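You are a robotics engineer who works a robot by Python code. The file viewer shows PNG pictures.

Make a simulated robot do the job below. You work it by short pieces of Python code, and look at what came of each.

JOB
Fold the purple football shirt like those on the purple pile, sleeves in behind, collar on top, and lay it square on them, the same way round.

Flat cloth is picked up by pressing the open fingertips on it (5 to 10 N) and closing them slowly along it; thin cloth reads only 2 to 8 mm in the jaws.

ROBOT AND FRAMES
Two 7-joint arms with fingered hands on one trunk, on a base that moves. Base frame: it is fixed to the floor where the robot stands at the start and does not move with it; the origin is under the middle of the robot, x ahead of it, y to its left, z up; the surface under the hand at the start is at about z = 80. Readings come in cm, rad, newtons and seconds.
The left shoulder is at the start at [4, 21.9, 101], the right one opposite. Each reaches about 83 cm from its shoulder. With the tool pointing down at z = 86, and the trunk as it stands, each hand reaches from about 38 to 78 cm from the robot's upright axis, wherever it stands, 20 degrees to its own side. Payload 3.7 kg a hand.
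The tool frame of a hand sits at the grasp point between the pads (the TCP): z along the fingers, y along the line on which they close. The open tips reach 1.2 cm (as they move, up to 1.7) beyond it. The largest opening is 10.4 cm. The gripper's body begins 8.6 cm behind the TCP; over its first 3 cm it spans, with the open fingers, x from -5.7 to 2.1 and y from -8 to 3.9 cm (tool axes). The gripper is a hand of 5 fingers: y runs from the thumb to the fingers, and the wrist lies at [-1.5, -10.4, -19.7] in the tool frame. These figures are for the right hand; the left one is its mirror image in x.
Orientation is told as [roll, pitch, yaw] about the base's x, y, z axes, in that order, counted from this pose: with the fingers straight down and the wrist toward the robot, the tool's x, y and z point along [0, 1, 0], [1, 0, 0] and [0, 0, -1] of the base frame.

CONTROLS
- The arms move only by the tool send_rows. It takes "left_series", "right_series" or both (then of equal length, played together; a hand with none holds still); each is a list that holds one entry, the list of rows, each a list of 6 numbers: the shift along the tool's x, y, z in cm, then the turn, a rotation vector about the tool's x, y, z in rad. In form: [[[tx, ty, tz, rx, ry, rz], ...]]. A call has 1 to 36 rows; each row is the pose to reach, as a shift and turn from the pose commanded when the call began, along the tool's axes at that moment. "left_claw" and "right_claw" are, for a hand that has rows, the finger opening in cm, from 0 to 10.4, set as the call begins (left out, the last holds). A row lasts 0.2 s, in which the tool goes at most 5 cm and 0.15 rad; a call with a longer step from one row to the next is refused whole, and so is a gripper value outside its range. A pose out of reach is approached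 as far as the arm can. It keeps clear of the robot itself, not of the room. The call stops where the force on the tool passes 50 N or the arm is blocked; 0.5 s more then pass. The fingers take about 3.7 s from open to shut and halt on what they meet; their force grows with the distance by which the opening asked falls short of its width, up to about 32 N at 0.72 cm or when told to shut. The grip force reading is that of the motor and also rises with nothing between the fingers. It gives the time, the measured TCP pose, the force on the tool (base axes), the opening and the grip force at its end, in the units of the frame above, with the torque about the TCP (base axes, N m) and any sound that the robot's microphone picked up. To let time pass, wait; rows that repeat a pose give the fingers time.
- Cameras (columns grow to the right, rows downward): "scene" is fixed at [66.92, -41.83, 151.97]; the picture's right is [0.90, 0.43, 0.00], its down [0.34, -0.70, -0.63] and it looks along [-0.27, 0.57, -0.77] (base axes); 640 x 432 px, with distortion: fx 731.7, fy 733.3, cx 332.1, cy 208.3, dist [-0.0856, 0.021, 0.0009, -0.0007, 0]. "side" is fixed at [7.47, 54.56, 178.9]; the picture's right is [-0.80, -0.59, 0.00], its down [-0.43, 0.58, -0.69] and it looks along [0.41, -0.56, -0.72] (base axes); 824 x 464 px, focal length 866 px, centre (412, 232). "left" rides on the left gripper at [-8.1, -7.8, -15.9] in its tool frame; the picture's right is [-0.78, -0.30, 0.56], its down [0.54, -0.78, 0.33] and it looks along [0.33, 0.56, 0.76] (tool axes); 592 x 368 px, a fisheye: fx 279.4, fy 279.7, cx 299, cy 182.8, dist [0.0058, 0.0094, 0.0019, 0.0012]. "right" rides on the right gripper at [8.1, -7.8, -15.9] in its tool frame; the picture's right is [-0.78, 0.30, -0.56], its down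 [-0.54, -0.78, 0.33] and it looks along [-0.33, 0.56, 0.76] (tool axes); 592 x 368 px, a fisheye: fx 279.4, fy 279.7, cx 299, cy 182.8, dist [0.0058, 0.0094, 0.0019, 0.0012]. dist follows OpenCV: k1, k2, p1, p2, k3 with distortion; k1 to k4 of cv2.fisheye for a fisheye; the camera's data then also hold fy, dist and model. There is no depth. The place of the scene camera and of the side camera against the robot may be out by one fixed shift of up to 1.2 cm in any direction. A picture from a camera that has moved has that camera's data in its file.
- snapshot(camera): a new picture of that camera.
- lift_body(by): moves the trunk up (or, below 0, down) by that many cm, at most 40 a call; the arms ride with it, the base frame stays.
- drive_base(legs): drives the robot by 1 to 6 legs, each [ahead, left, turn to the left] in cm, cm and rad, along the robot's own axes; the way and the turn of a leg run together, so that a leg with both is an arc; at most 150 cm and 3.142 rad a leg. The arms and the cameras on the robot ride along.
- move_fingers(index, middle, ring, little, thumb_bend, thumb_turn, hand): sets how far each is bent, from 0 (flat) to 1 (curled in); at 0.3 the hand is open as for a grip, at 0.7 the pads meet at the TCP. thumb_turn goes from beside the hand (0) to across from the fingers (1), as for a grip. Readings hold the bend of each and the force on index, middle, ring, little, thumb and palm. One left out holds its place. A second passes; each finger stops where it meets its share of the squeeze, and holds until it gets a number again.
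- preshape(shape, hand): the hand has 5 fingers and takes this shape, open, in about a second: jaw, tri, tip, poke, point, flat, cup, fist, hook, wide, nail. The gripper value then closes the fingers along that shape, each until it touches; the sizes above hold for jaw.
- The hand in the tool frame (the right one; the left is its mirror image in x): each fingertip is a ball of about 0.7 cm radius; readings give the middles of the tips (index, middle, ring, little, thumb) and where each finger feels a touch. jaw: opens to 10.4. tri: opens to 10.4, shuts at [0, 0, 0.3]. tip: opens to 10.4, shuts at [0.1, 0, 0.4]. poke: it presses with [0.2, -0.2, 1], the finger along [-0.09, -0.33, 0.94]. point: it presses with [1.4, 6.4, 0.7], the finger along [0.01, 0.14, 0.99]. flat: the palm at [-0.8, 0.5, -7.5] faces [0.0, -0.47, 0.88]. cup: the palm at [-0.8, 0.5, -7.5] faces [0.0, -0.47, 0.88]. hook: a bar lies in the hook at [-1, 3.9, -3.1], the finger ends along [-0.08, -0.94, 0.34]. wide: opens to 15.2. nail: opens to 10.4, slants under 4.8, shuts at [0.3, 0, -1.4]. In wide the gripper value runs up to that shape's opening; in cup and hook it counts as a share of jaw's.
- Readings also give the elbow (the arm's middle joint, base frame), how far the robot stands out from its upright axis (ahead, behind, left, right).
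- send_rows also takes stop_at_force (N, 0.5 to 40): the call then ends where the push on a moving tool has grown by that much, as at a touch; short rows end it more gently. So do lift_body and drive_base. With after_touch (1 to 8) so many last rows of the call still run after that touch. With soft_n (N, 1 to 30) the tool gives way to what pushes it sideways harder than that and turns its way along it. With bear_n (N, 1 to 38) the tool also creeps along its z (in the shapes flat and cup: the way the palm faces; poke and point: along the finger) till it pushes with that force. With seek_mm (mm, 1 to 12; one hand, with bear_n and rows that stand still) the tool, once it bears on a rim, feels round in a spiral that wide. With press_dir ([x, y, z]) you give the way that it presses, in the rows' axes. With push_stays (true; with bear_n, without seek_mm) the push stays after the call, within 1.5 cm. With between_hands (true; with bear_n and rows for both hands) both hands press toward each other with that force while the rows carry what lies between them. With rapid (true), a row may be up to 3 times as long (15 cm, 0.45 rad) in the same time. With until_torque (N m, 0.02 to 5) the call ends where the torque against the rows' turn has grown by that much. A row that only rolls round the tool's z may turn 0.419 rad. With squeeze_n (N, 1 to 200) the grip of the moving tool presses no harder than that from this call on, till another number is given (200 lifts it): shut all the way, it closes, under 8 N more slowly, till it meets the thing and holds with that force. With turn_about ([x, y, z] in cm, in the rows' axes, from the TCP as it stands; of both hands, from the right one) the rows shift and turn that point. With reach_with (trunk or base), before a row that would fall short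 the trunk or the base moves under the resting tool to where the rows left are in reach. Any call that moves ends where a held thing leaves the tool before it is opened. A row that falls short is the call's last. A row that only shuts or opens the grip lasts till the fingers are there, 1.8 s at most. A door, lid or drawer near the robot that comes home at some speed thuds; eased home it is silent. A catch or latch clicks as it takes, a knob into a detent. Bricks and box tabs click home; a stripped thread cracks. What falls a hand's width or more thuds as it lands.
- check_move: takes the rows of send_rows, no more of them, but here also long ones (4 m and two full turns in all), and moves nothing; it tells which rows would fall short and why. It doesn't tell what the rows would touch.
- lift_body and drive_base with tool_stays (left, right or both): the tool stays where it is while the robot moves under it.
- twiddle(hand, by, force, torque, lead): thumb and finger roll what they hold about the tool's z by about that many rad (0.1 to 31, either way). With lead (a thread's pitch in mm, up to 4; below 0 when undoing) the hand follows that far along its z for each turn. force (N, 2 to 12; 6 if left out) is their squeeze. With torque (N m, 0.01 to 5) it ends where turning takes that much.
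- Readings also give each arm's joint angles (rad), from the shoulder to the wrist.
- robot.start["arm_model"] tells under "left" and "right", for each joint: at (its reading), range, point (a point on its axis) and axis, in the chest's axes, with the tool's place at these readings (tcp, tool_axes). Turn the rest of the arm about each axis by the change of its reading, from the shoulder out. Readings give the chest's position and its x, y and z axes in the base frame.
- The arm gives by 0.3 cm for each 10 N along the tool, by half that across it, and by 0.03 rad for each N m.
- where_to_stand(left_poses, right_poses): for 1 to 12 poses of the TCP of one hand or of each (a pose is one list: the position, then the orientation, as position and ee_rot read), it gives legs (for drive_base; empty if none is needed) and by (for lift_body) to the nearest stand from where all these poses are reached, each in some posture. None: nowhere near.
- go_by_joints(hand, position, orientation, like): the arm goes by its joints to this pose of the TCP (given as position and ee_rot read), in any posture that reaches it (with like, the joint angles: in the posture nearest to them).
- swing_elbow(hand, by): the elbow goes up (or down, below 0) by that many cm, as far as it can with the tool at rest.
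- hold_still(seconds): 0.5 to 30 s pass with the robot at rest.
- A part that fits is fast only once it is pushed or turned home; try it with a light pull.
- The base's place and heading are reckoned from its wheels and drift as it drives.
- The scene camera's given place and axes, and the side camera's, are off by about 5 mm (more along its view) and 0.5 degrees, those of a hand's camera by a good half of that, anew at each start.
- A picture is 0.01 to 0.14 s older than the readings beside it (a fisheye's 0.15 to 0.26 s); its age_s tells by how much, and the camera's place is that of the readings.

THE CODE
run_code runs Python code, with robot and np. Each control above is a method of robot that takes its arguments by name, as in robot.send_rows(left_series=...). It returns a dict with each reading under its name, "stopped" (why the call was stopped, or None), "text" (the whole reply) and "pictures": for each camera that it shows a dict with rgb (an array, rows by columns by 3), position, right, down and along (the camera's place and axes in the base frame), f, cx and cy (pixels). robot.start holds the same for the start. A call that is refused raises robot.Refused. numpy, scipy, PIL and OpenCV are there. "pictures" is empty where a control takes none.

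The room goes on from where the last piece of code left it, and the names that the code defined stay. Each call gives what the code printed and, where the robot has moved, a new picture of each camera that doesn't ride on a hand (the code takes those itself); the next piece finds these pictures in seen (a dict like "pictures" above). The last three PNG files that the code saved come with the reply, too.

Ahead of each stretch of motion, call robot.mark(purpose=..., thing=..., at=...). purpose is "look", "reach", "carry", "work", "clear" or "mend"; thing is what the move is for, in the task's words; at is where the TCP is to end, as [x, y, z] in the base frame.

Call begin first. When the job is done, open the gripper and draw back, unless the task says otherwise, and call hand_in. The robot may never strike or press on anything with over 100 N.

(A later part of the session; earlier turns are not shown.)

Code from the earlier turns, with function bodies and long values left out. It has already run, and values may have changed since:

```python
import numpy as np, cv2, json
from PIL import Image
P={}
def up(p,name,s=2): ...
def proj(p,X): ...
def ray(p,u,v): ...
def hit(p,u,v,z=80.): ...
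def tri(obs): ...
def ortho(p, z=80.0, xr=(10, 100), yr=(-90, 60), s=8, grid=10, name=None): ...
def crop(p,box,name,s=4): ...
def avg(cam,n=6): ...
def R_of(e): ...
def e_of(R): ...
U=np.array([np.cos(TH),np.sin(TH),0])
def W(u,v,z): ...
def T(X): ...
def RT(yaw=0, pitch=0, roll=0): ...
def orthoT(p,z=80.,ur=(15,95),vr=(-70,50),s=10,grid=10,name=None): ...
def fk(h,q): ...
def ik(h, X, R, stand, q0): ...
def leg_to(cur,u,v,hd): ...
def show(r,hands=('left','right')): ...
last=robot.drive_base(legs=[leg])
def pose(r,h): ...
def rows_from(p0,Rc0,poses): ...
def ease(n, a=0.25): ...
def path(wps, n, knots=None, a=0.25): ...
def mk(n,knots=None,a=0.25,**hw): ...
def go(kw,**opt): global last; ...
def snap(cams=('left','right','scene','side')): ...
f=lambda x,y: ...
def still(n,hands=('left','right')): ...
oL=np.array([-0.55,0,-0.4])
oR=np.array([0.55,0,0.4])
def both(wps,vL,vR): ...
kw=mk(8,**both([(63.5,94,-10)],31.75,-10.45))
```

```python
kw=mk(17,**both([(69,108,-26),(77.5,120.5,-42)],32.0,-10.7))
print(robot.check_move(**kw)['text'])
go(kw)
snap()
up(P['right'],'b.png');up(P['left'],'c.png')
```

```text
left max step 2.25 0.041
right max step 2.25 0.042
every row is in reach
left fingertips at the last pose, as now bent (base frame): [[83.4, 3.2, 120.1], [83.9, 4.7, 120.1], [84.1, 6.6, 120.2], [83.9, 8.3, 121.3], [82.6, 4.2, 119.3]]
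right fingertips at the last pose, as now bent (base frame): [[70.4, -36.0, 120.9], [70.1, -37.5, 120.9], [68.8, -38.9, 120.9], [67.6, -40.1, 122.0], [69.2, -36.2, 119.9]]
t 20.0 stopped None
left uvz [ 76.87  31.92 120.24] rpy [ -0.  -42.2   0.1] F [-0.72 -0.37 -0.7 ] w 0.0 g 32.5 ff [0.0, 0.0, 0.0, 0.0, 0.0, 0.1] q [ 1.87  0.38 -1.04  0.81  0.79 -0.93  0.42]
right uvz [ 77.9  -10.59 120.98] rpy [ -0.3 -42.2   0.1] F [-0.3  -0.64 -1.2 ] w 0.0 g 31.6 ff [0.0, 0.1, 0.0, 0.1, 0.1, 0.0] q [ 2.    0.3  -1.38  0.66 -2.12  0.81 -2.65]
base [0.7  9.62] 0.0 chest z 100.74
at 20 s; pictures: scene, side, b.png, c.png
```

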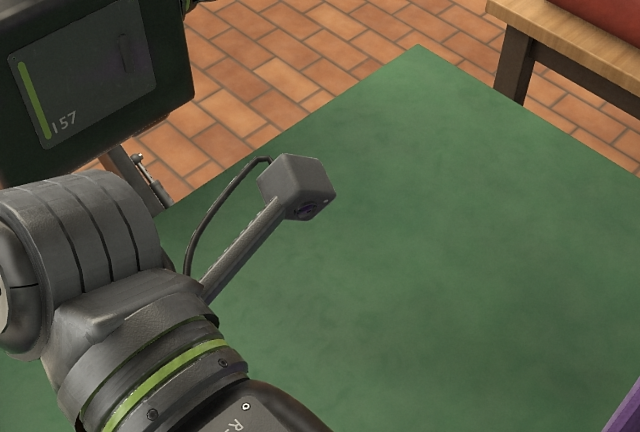

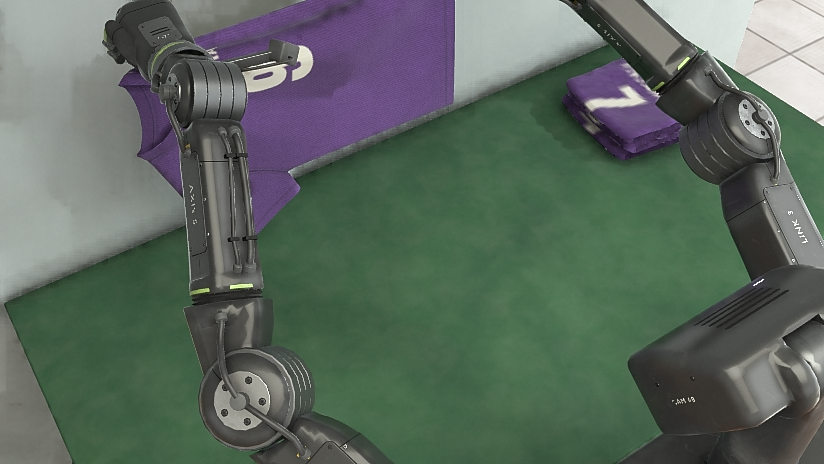

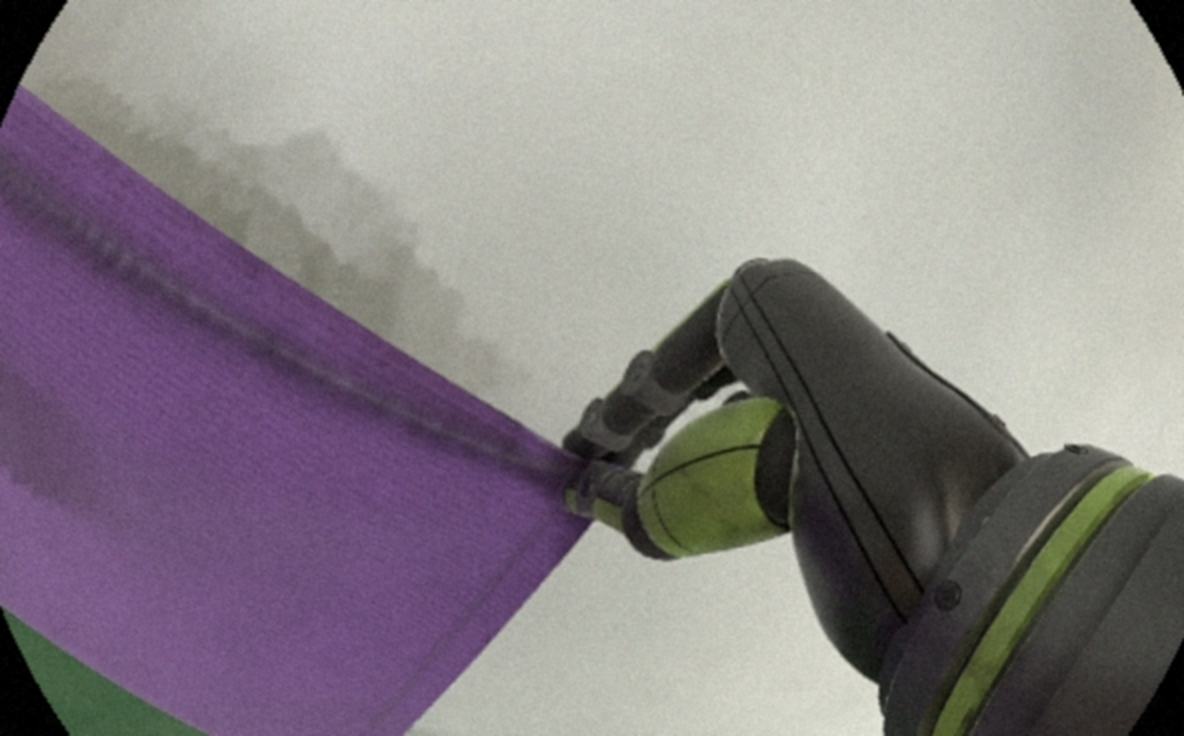

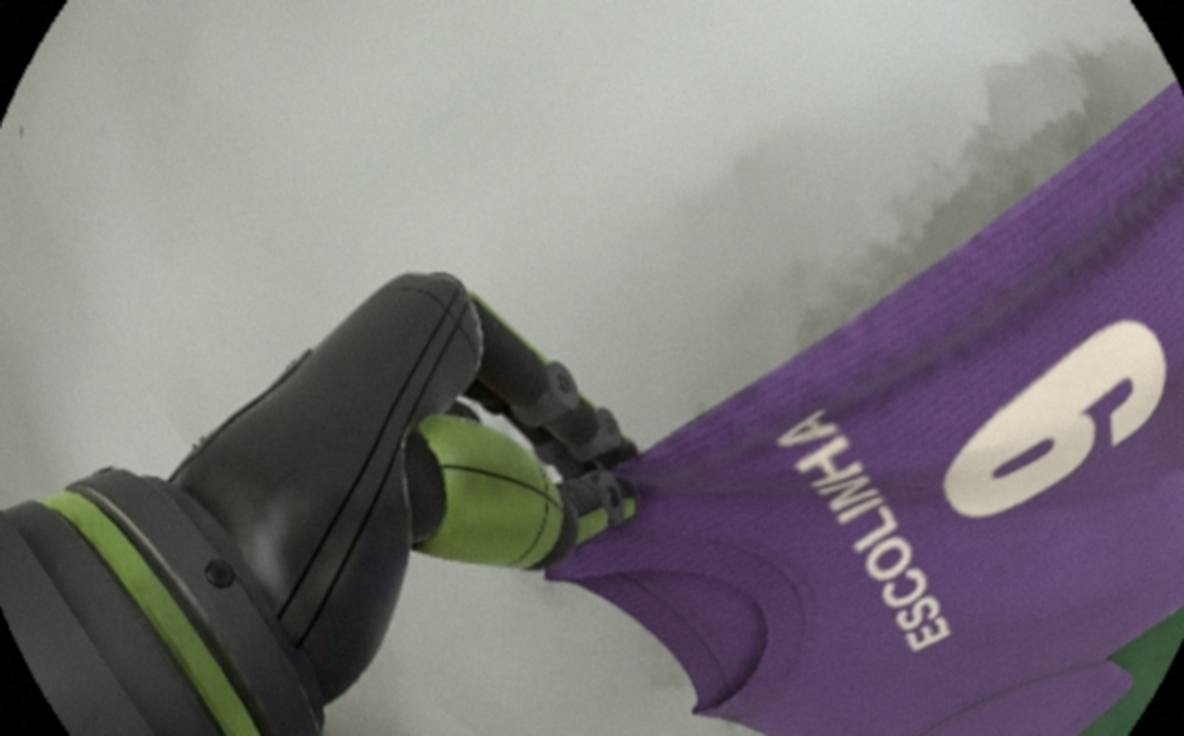

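```python
snap()
S3=P['side'];L3=P['left']
for nm,a,b in [('sleeve corner',(299,187),(566.5,340)),('armpit',(289,171),(555,330)),('collar low tip',(137,154),(347,356)),('collar top tip',(119,85),(273,288))]:
    X,r=tri([(S3,*a),(L3,*b)]); print(nm,T(X),np.round(r,2))
def hitu(p,a,b,u):
    w=ray(p,a,b);o=np.array(p['position']);t=(u-o@U)/(w@U);return T(o+t*w)
print(hitu(S3,453,104,78),hitu(S3,299,187,78),hitu(S3,257,233,78))
crop(S3,(90,0,480,280),'a.png',4)
up(P['left'],'c.png')
```

```text
sleeve corner [75.75 15.94 91.56] [0.23 0.23]
armpit [75.89 17.16 95.24] [0.28 0.28]
collar low tip [ 76.4   36.63 107.33] [0.15 0.15]
collar top tip [ 76.12  36.45 118.05] [0.13 0.13]
[ 78.   -13.87  92.72] [78.   14.7  89.23] [78.   22.56 83.71]
at 20 s; pictures: a.png, c.png
```

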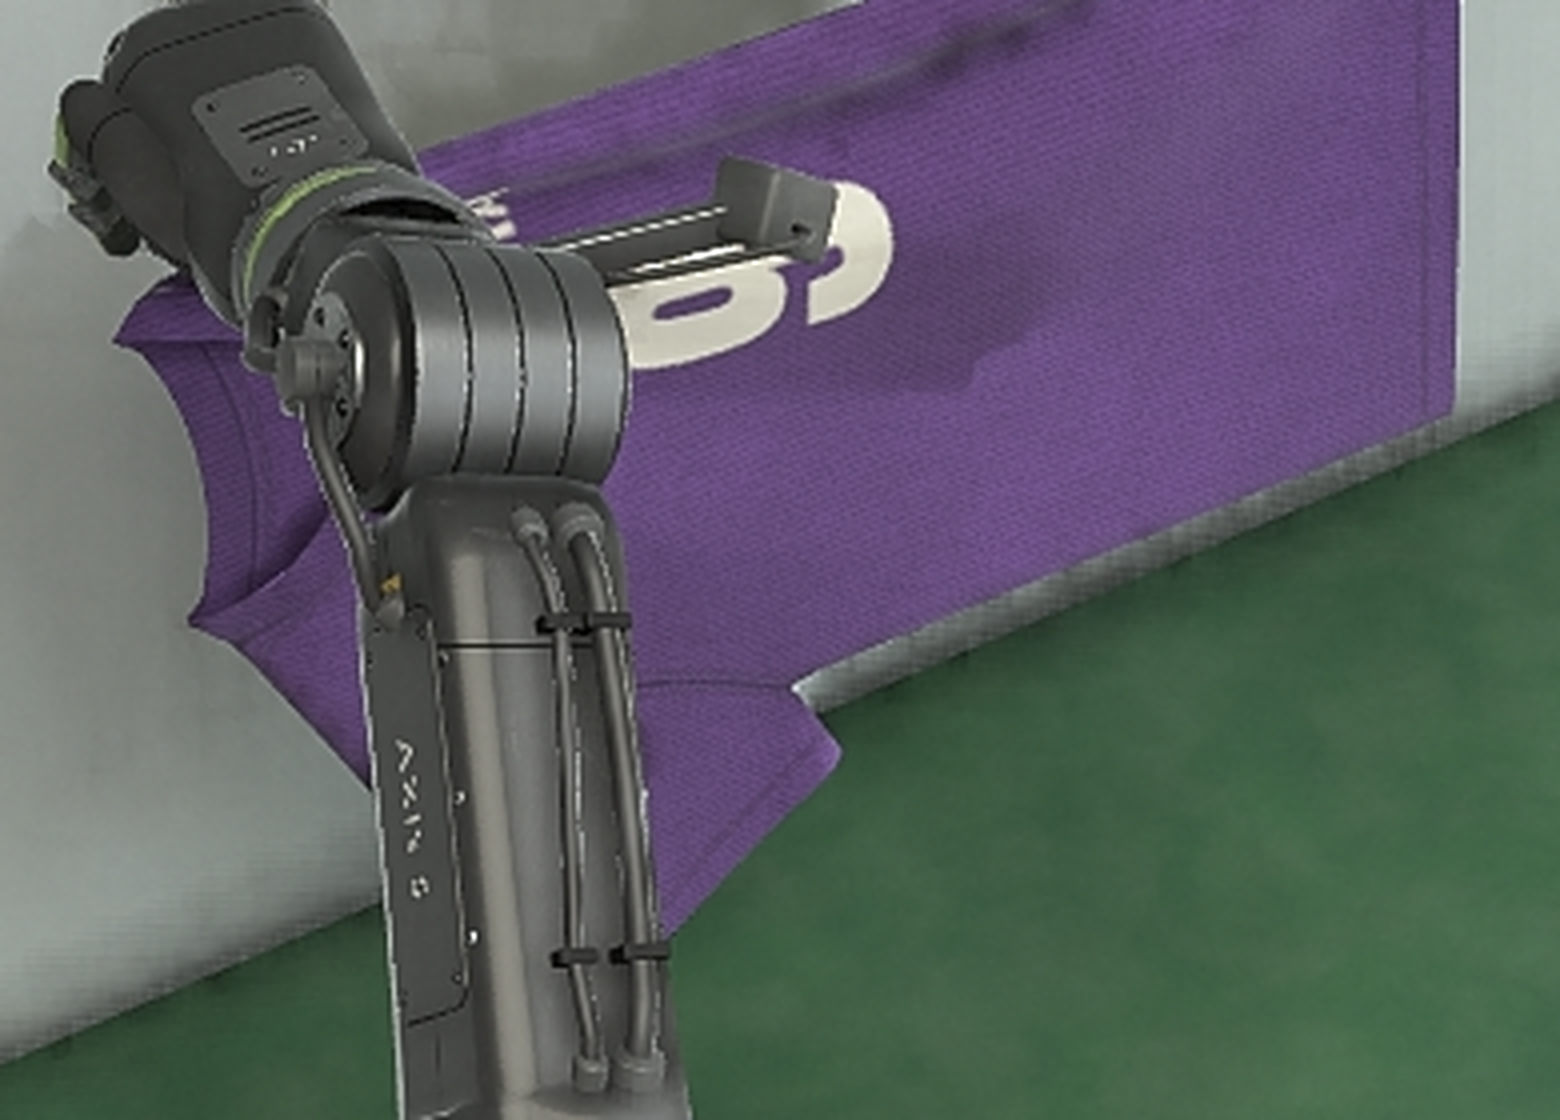

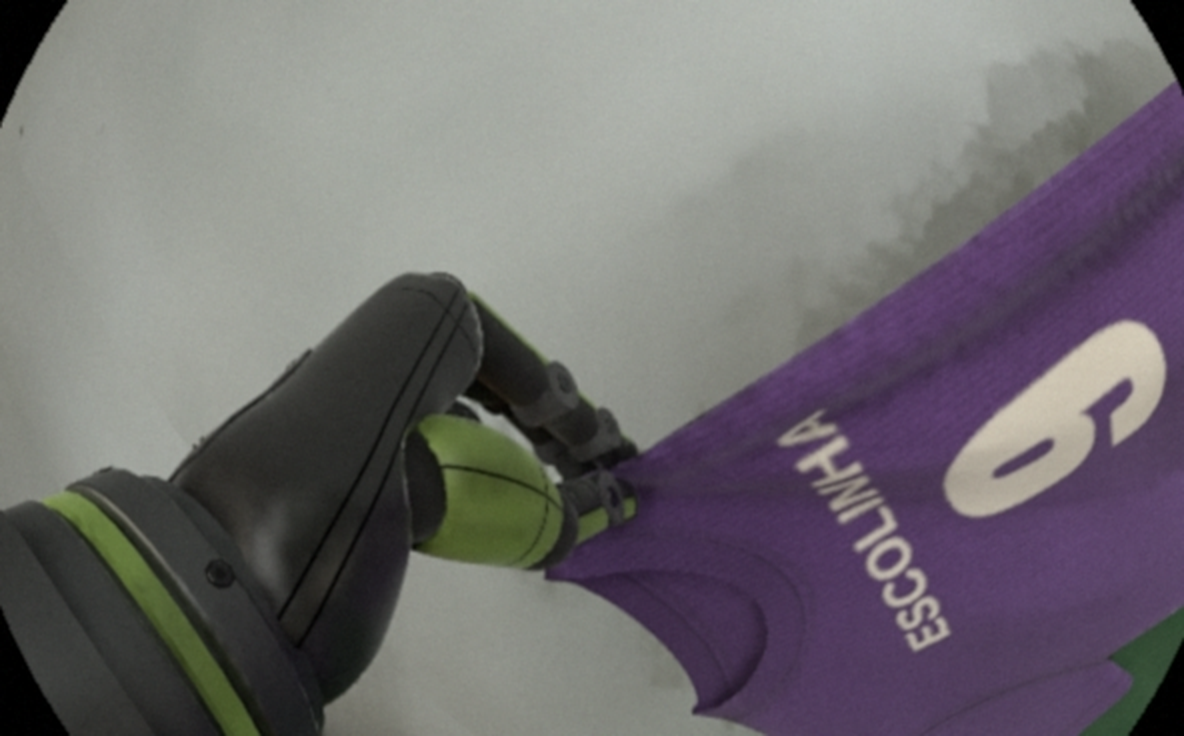

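```python
vL,vR=32.0,-10.7
full=mk(30,**both([(78.3,117.3,-42),(76,115,-41),(72.3,112.7,-38),(62,102.8,-26),(50,91.2,-11),(44,85.7,-2),(40.3,82.6,3)],vL,vR))
print(robot.check_move(**full)['text'])
robot.mark(purpose='work',thing='purple football shirt',at=W(40,32,82.3).tolist())
kw=mk(15,**both([(78.3,117.3,-42),(76,115,-41),(72.3,112.7,-38),(61,101.8,-25)],vL,vR))
go(kw)
snap()
up(P['right'],'b.png');up(P['left'],'c.png')
```

```text
left max step 2.28 0.043
right max step 2.28 0.043
every row is in reach
left fingertips at the last pose, as now bent (base frame): [[48.5, 16.0, 81.6], [48.9, 17.5, 81.7], [49.2, 19.3, 82.0], [50.0, 20.8, 83.3], [47.4, 17.1, 81.8]]
right fingertips at the last pose, as now bent (base frame): [[35.4, -23.5, 82.4], [35.1, -24.9, 82.3], [33.9, -26.4, 82.8], [33.7, -27.9, 84.1], [33.9, -23.6, 82.6]]
left max step 2.42 0.032
right max step 2.42 0.032
t 24.2 stopped None
left uvz [ 60.43  32.07 101.34] rpy [  0.1 -25.2  -0.1] F [-0.62 -0.65 -0.2 ] w 0.0 g 32.0 ff [0.1, 0.0, 0.1, 0.0, 0.0, 0.1] q [ 1.57  0.88 -1.1   1.84  0.84 -1.34  0.89]
right uvz [ 61.53 -10.69 102.21] rpy [  0.  -25.1  -0.1] F [-0.03  0.09 -0.4 ] w 0.0 g 32.0 ff [0.0, 0.1, 0.0, 0.0, 0.0, 0.1] q [ 1.86  0.83 -1.47  1.77 -2.22  1.22 -2.11]
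base [0.7  9.62] 0.0 chest z 100.8
at 25 s; pictures: scene, side, b.png, c.png
```

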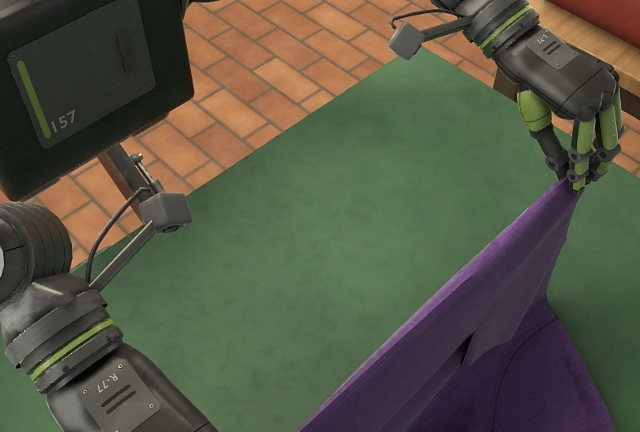

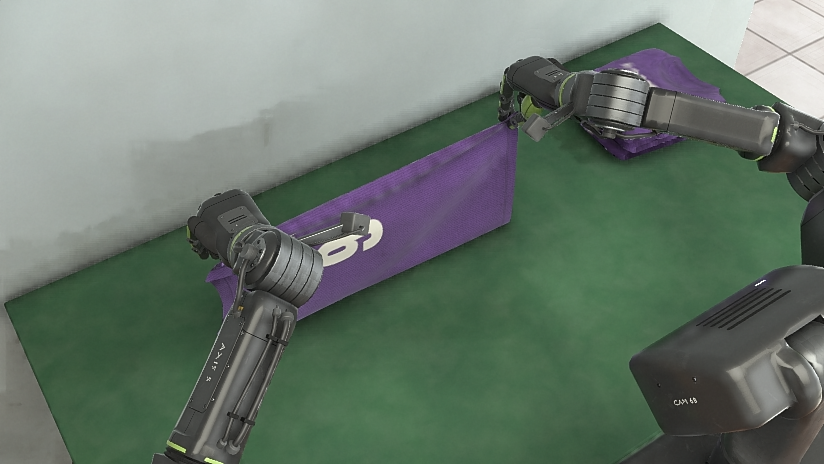

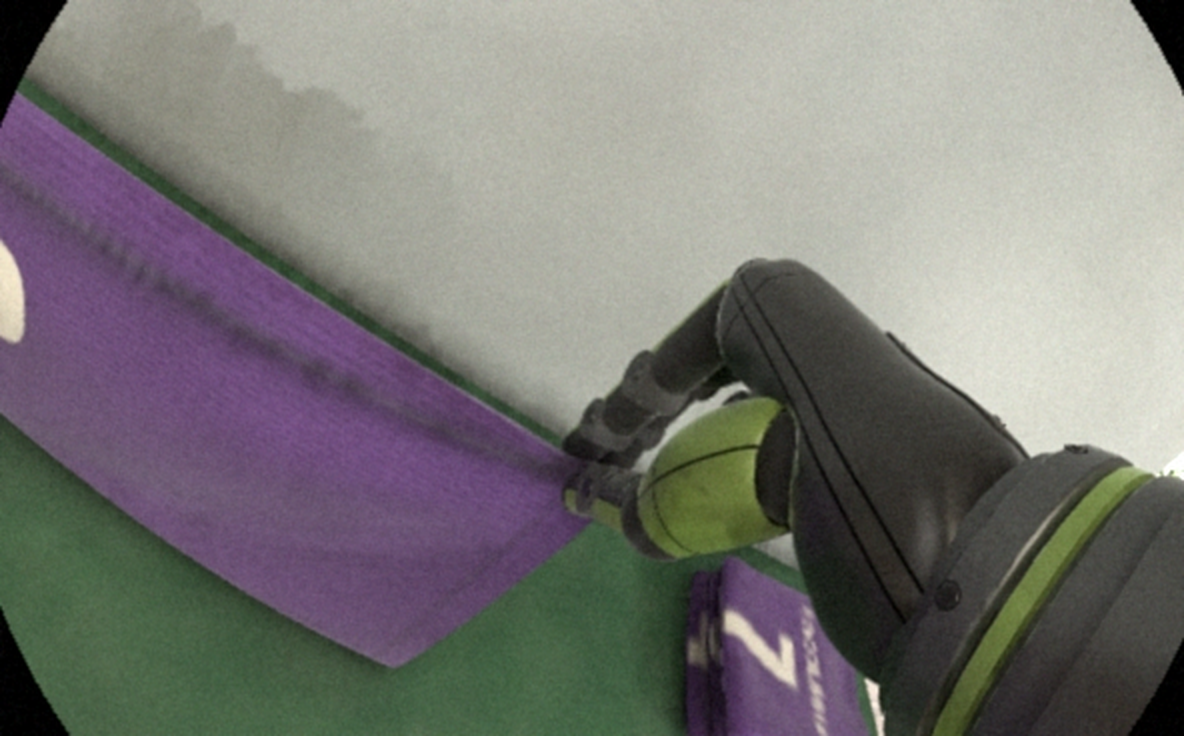

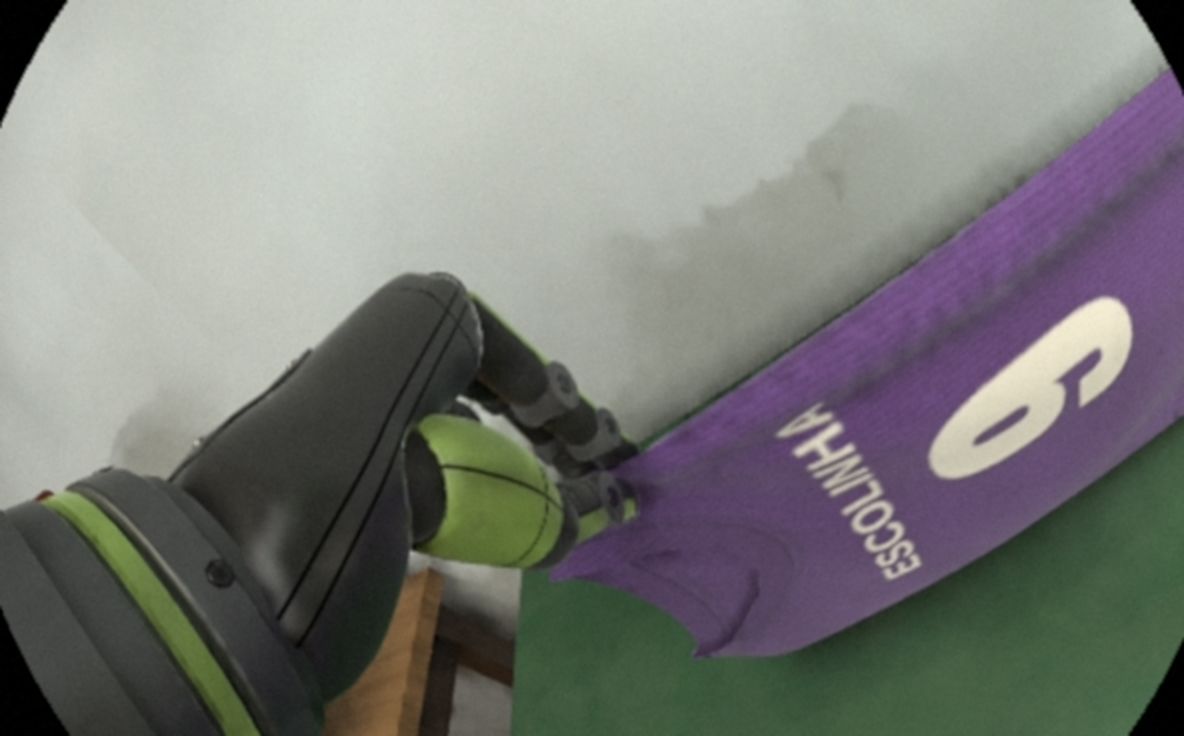

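```python
kw=mk(17,**both([(50,91.6,-11),(43.6,85.9,-2),(39.7,82.4,3)],vL,vR))
print(robot.check_move(**kw)['text'])
go(kw)
snap()
up(P['right'],'b.png');up(P['left'],'c.png')
a=orthoT(P['scene'],z=80.6,ur=(30,88),vr=(-20,42),s=12,grid=5); b=orthoT(P['side'],z=80.6,ur=(30,88),vr=(-20,42),s=12,grid=5)
Image.fromarray(np.hstack([a,b])).save('a.png')
```

```text
left max step 2.11 0.039
right max step 2.12 0.039
every row is in reach
left fingertips at the last pose, as now bent (base frame): [[47.8, 16.1, 81.6], [48.3, 17.6, 81.7], [48.5, 19.5, 82.0], [49.3, 20.9, 83.3], [46.8, 17.2, 81.7]]
right fingertips at the last pose, as now bent (base frame): [[34.8, -23.3, 82.2], [34.4, -24.7, 82.2], [33.4, -26.3, 82.7], [33.1, -27.8, 83.9], [33.3, -23.4, 82.4]]
t 28.4 stopped None
left uvz [39.03 32.06 82.16] rpy [-0.   3.2  0.1] F [ 0.3  -0.53 -0.1 ] w 0.0 g 32.4 ff [0.1, 0.0, 0.0, 0.0, 0.0, 0.1] q [ 1.29  1.2  -1.19  2.43  1.04 -1.51  1.2 ]
right uvz [ 40.28 -10.69  82.82] rpy [ 0.   3.2 -0.1] F [0.21 0.29 0.4 ] w 0.0 g 31.6 ff [0.0, 0.1, 0.0, 0.0, 0.0, 0.1] q [ 1.67  1.09 -1.58  2.38 -2.06  1.43 -1.81]
base [0.7  9.62] 0.0 chest z 100.92
at 28 s; pictures: scene, side, b.png, c.png, a.png
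```

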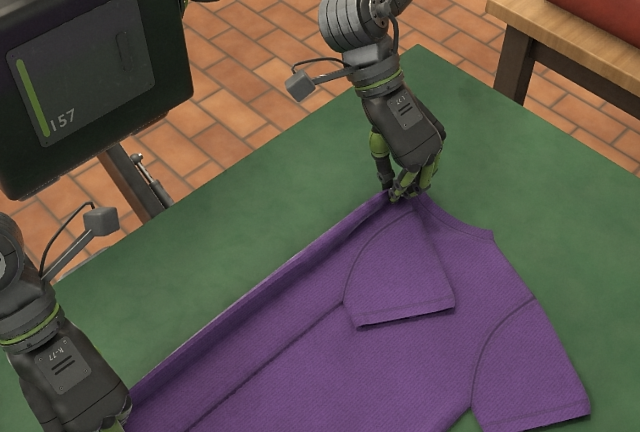

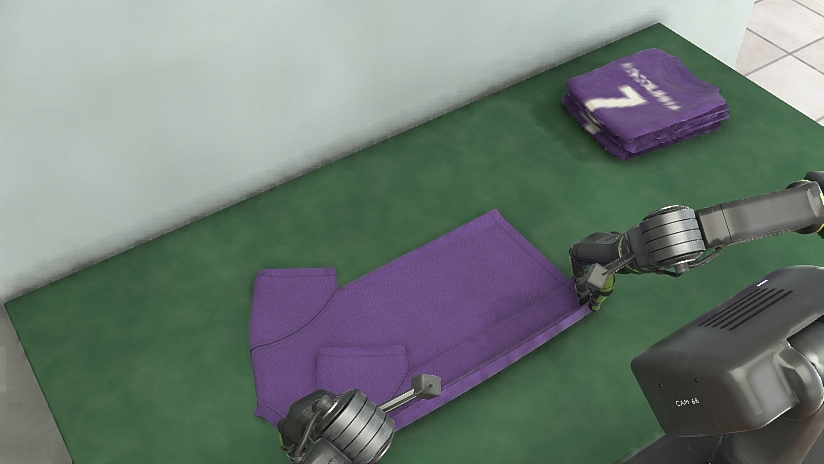

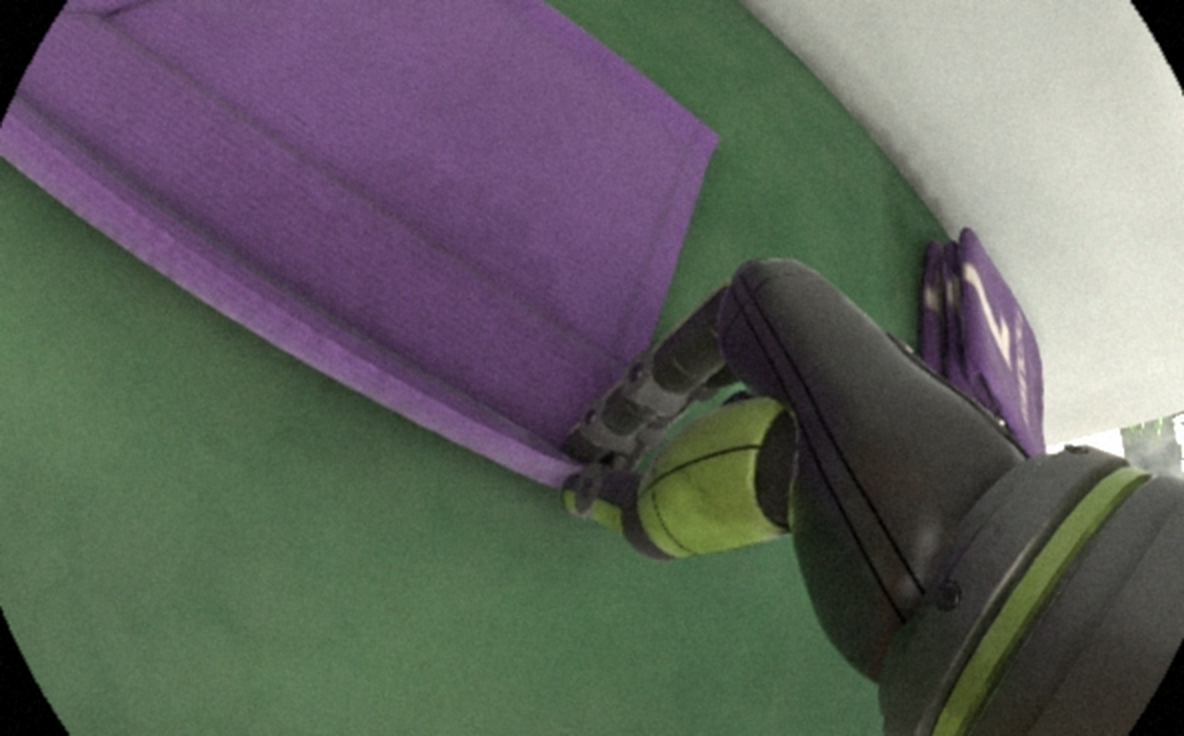

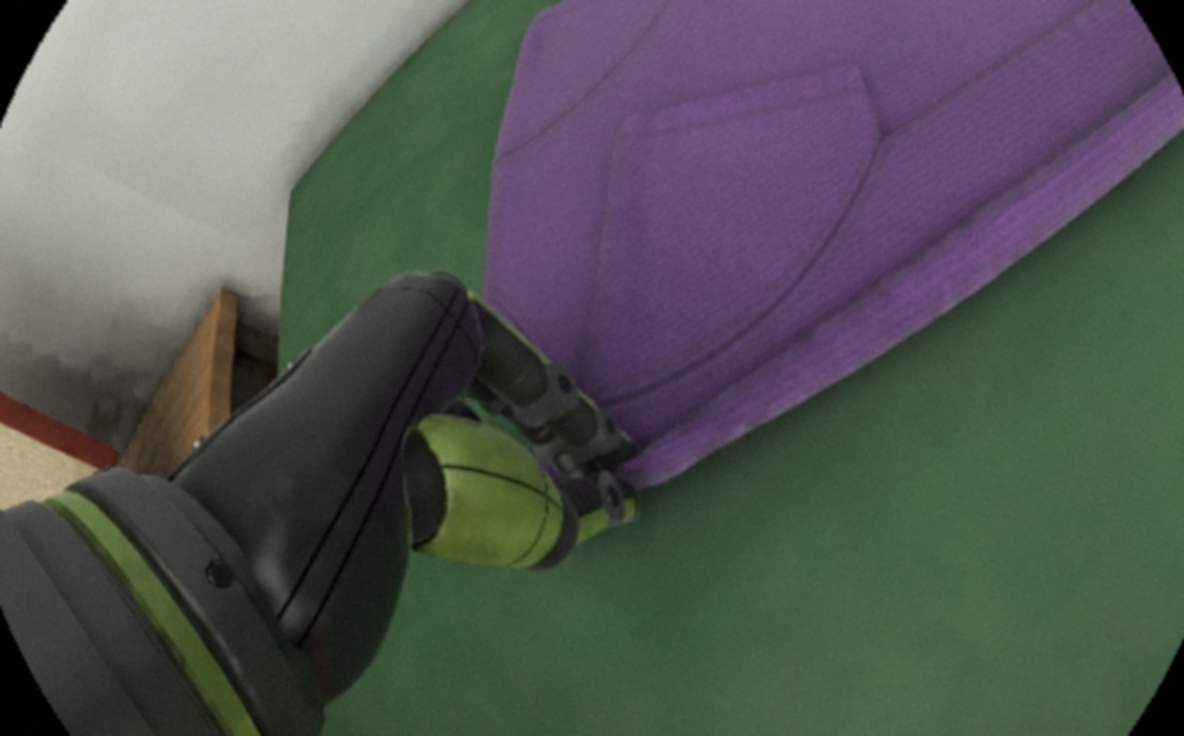

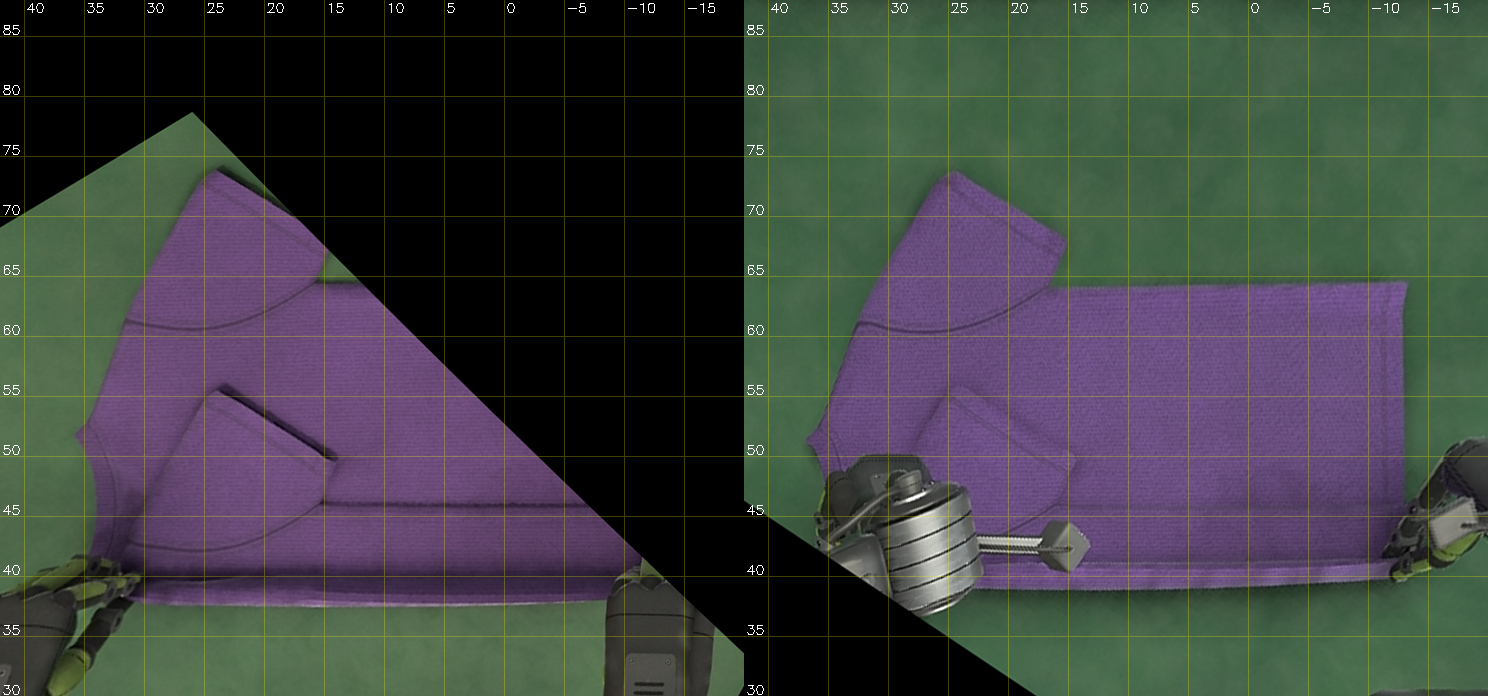

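```python
def rel(dl,hands=('left','right')):
    # dl: list of (du,dv,dz) in table axes, same for the hands
    kw={}
    for h in hands:
        p0,Rc0=pose(last,h)
        kw[h+'_series']=[rows_from(p0,Rc0,[(p0+W(*d),Rc0) for d in dl])]
    return kw
robot.mark(purpose='clear',thing='purple football shirt',at=W(42,32,90).tolist())
go(rel([(0,0,0.1),(0,0,0.3),(0,0,0.6),(0,0,1.1),(0,0,2.0),(0.1,0,3.4),(0.6,0,5.2),(1.6,0,6.8),(2.8,0,7.8)]),left_claw=4.0,right_claw=4.0)
snap()
up(P['right'],'b.png');up(P['left'],'c.png')
def two(z=80.6,ur=(30,80),vr=(-20,42),s=12,name='a.png',cams=('scene','side')):
    Image.fromarray(np.hstack([orthoT(P[c],z=z,ur=ur,vr=vr,s=s,grid=5) for c in cams])).save(name)
two()
```

```text
t 30.8 stopped None
left uvz [41.83 32.03 89.94] rpy [0.  3.2 0. ] F [-0.03  0.09  0.  ] w 4.01 g 0.0 ff [0.1, 0.0, 0.0, 0.0, 0.2, 0.1] q [ 1.46  1.09 -1.07  2.28  1.25 -1.66  1.09]
right uvz [ 42.98 -10.75  90.63] rpy [-0.2  3.2 -0.1] F [ 0.03 -0.09  0.3 ] w 3.95 g 0.2 ff [0.0, 0.0, 0.1, 0.0, 0.1, 0.0] q [ 1.82  1.02 -1.48  2.22 -1.83  1.52 -1.95]
base [0.7  9.62] 0.0 chest z 100.93
at 31 s; pictures: scene, side, b.png, c.png, a.png
```

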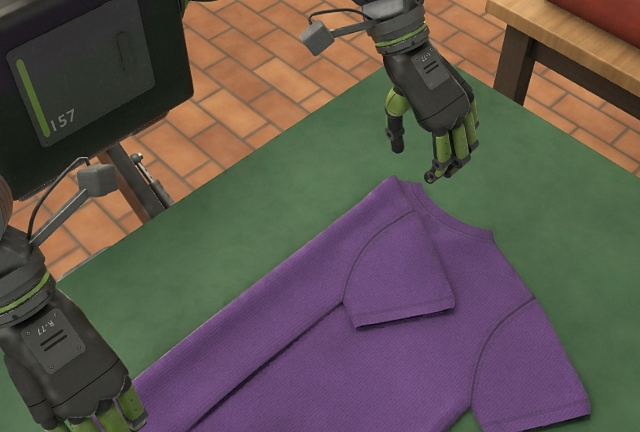

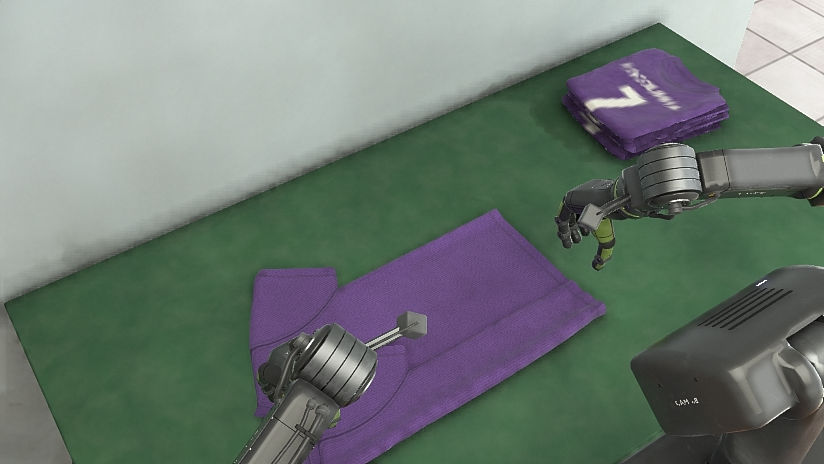

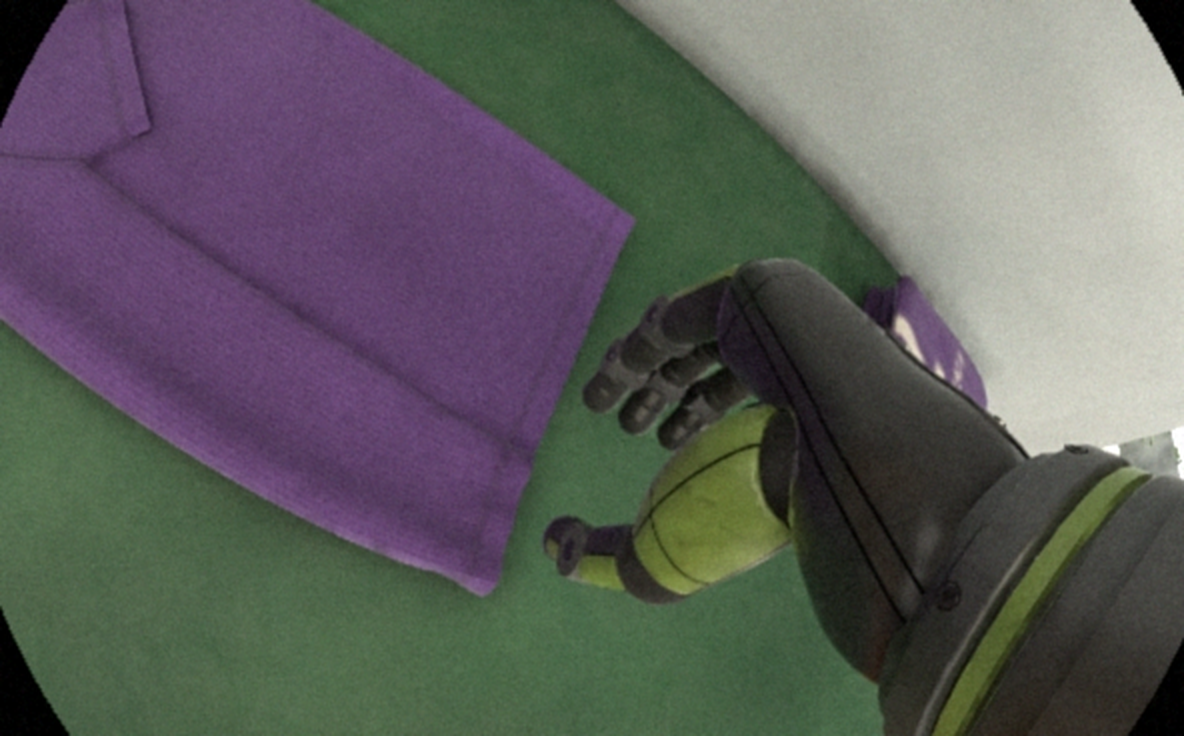

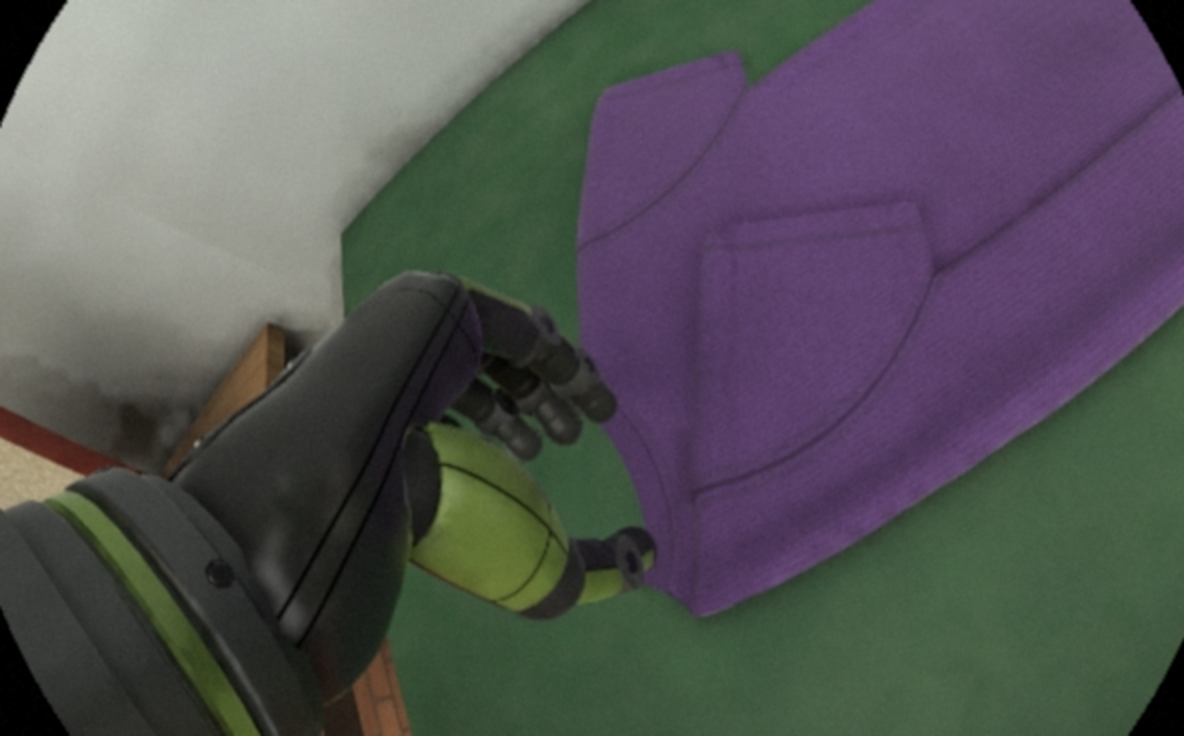

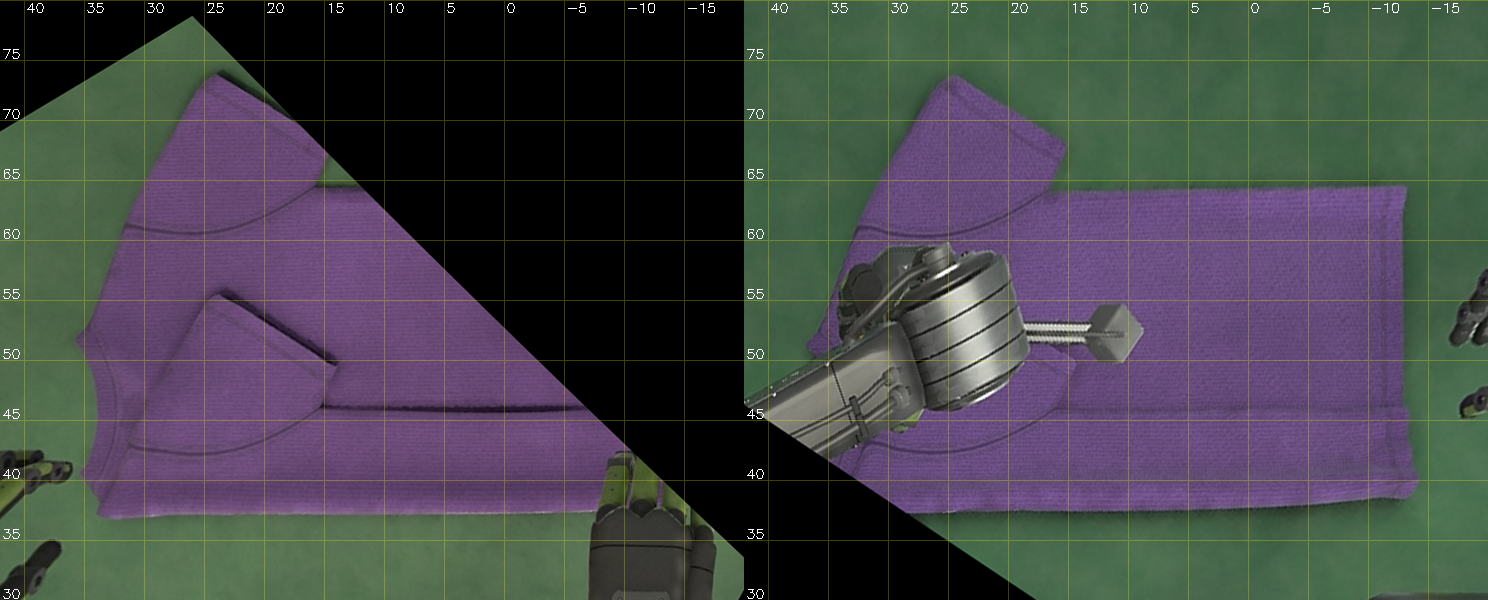

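```python
robot.mark(purpose='reach',thing='far sleeve and hem corner of the shirt',at=W(69,23.3,80.9).tolist())
kw=mk(11,left=[(W(57,27,90),RT(0,1)),(W(68.8,23.3,84.5),RT())],right=[(W(54,-10.4,90),RT(0,1)),(W(62.6,-9.9,85.2),RT())])
print(robot.check_move(**kw)['text'])
go(kw,left_claw=3.0,right_claw=3.0)
snap()
def tips(h,r=None):
    r=r or last; p,R=pose(r,h); return np.array([T(p+R@np.array(t)) for t in r[h+'_fingertips']])
def handmap(h,z,ur,vr,s=20,g=2):
    im=orthoT(P[h],z=z,ur=ur,vr=vr,s=s,grid=g)
    for t in tips(h): cv2.circle(im,(int((vr[1]-t[1])*s),int((ur[1]-t[0])*s)),int(0.7*s),(255,80,80),1)
    return im
Image.fromarray(np.hstack([handmap('left',80.0,(50,78),(8,38),24),handmap('right',80.8,(44,72),(-18,12),24)])).save('a.png')
print(tips('left'),tips('right'))
two(name='b.png')
```

```text
left max step 3.39 0.009
right max step 2.41 0.009
every row is in reach
left fingertips at the last pose, as now bent (base frame): [[75.0, -2.9, 84.1], [75.6, -1.3, 84.1], [76.2, 0.3, 84.5], [76.9, 1.5, 85.7], [70.0, -0.5, 84.2]]
right fingertips at the last pose, as now bent (base frame): [[58.4, -30.8, 84.8], [57.8, -32.4, 84.8], [57.4, -34.1, 85.2], [57.1, -35.5, 86.4], [53.0, -29.5, 84.9]]
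t 33.7 stopped None
left uvz [68.81 23.21 84.48] rpy [ 0.1  0.  -0.2] F [-0.16  0.15  0.3 ] w 2.98 g 0.0 ff [0.1, 0.1, 0.1, 0.0, 0.1, 0.1] q [ 1.49  0.4  -1.28  1.12  0.97 -1.27  0.72]
right uvz [62.68 -9.93 85.2 ] rpy [ 0.3 -0.1  0.1] F [-0.09 -0.03  0.3 ] w 3.09 g 0.1 ff [0.1, 0.0, 0.1, 0.1, 0.1, 0.0] q [ 1.66  0.68 -1.57  1.49 -2.    1.19 -2.26]
base [0.69 9.61] 0.0 chest z 100.88
[[70.96 22.66 84.05]
 [71.01 24.33 84.09]
 [71.18 25.94 84.54]
 [71.23 27.4  85.68]
 [66.49 23.22 84.13]] [[ 64.86  -9.26  84.79]
 [ 64.95 -11.05  84.82]
 [ 64.96 -12.7   85.19]
 [ 65.16 -14.12  86.44]
 [ 60.36  -9.96  84.9 ]]
at 34 s; pictures: scene, side, a.png, b.png
```

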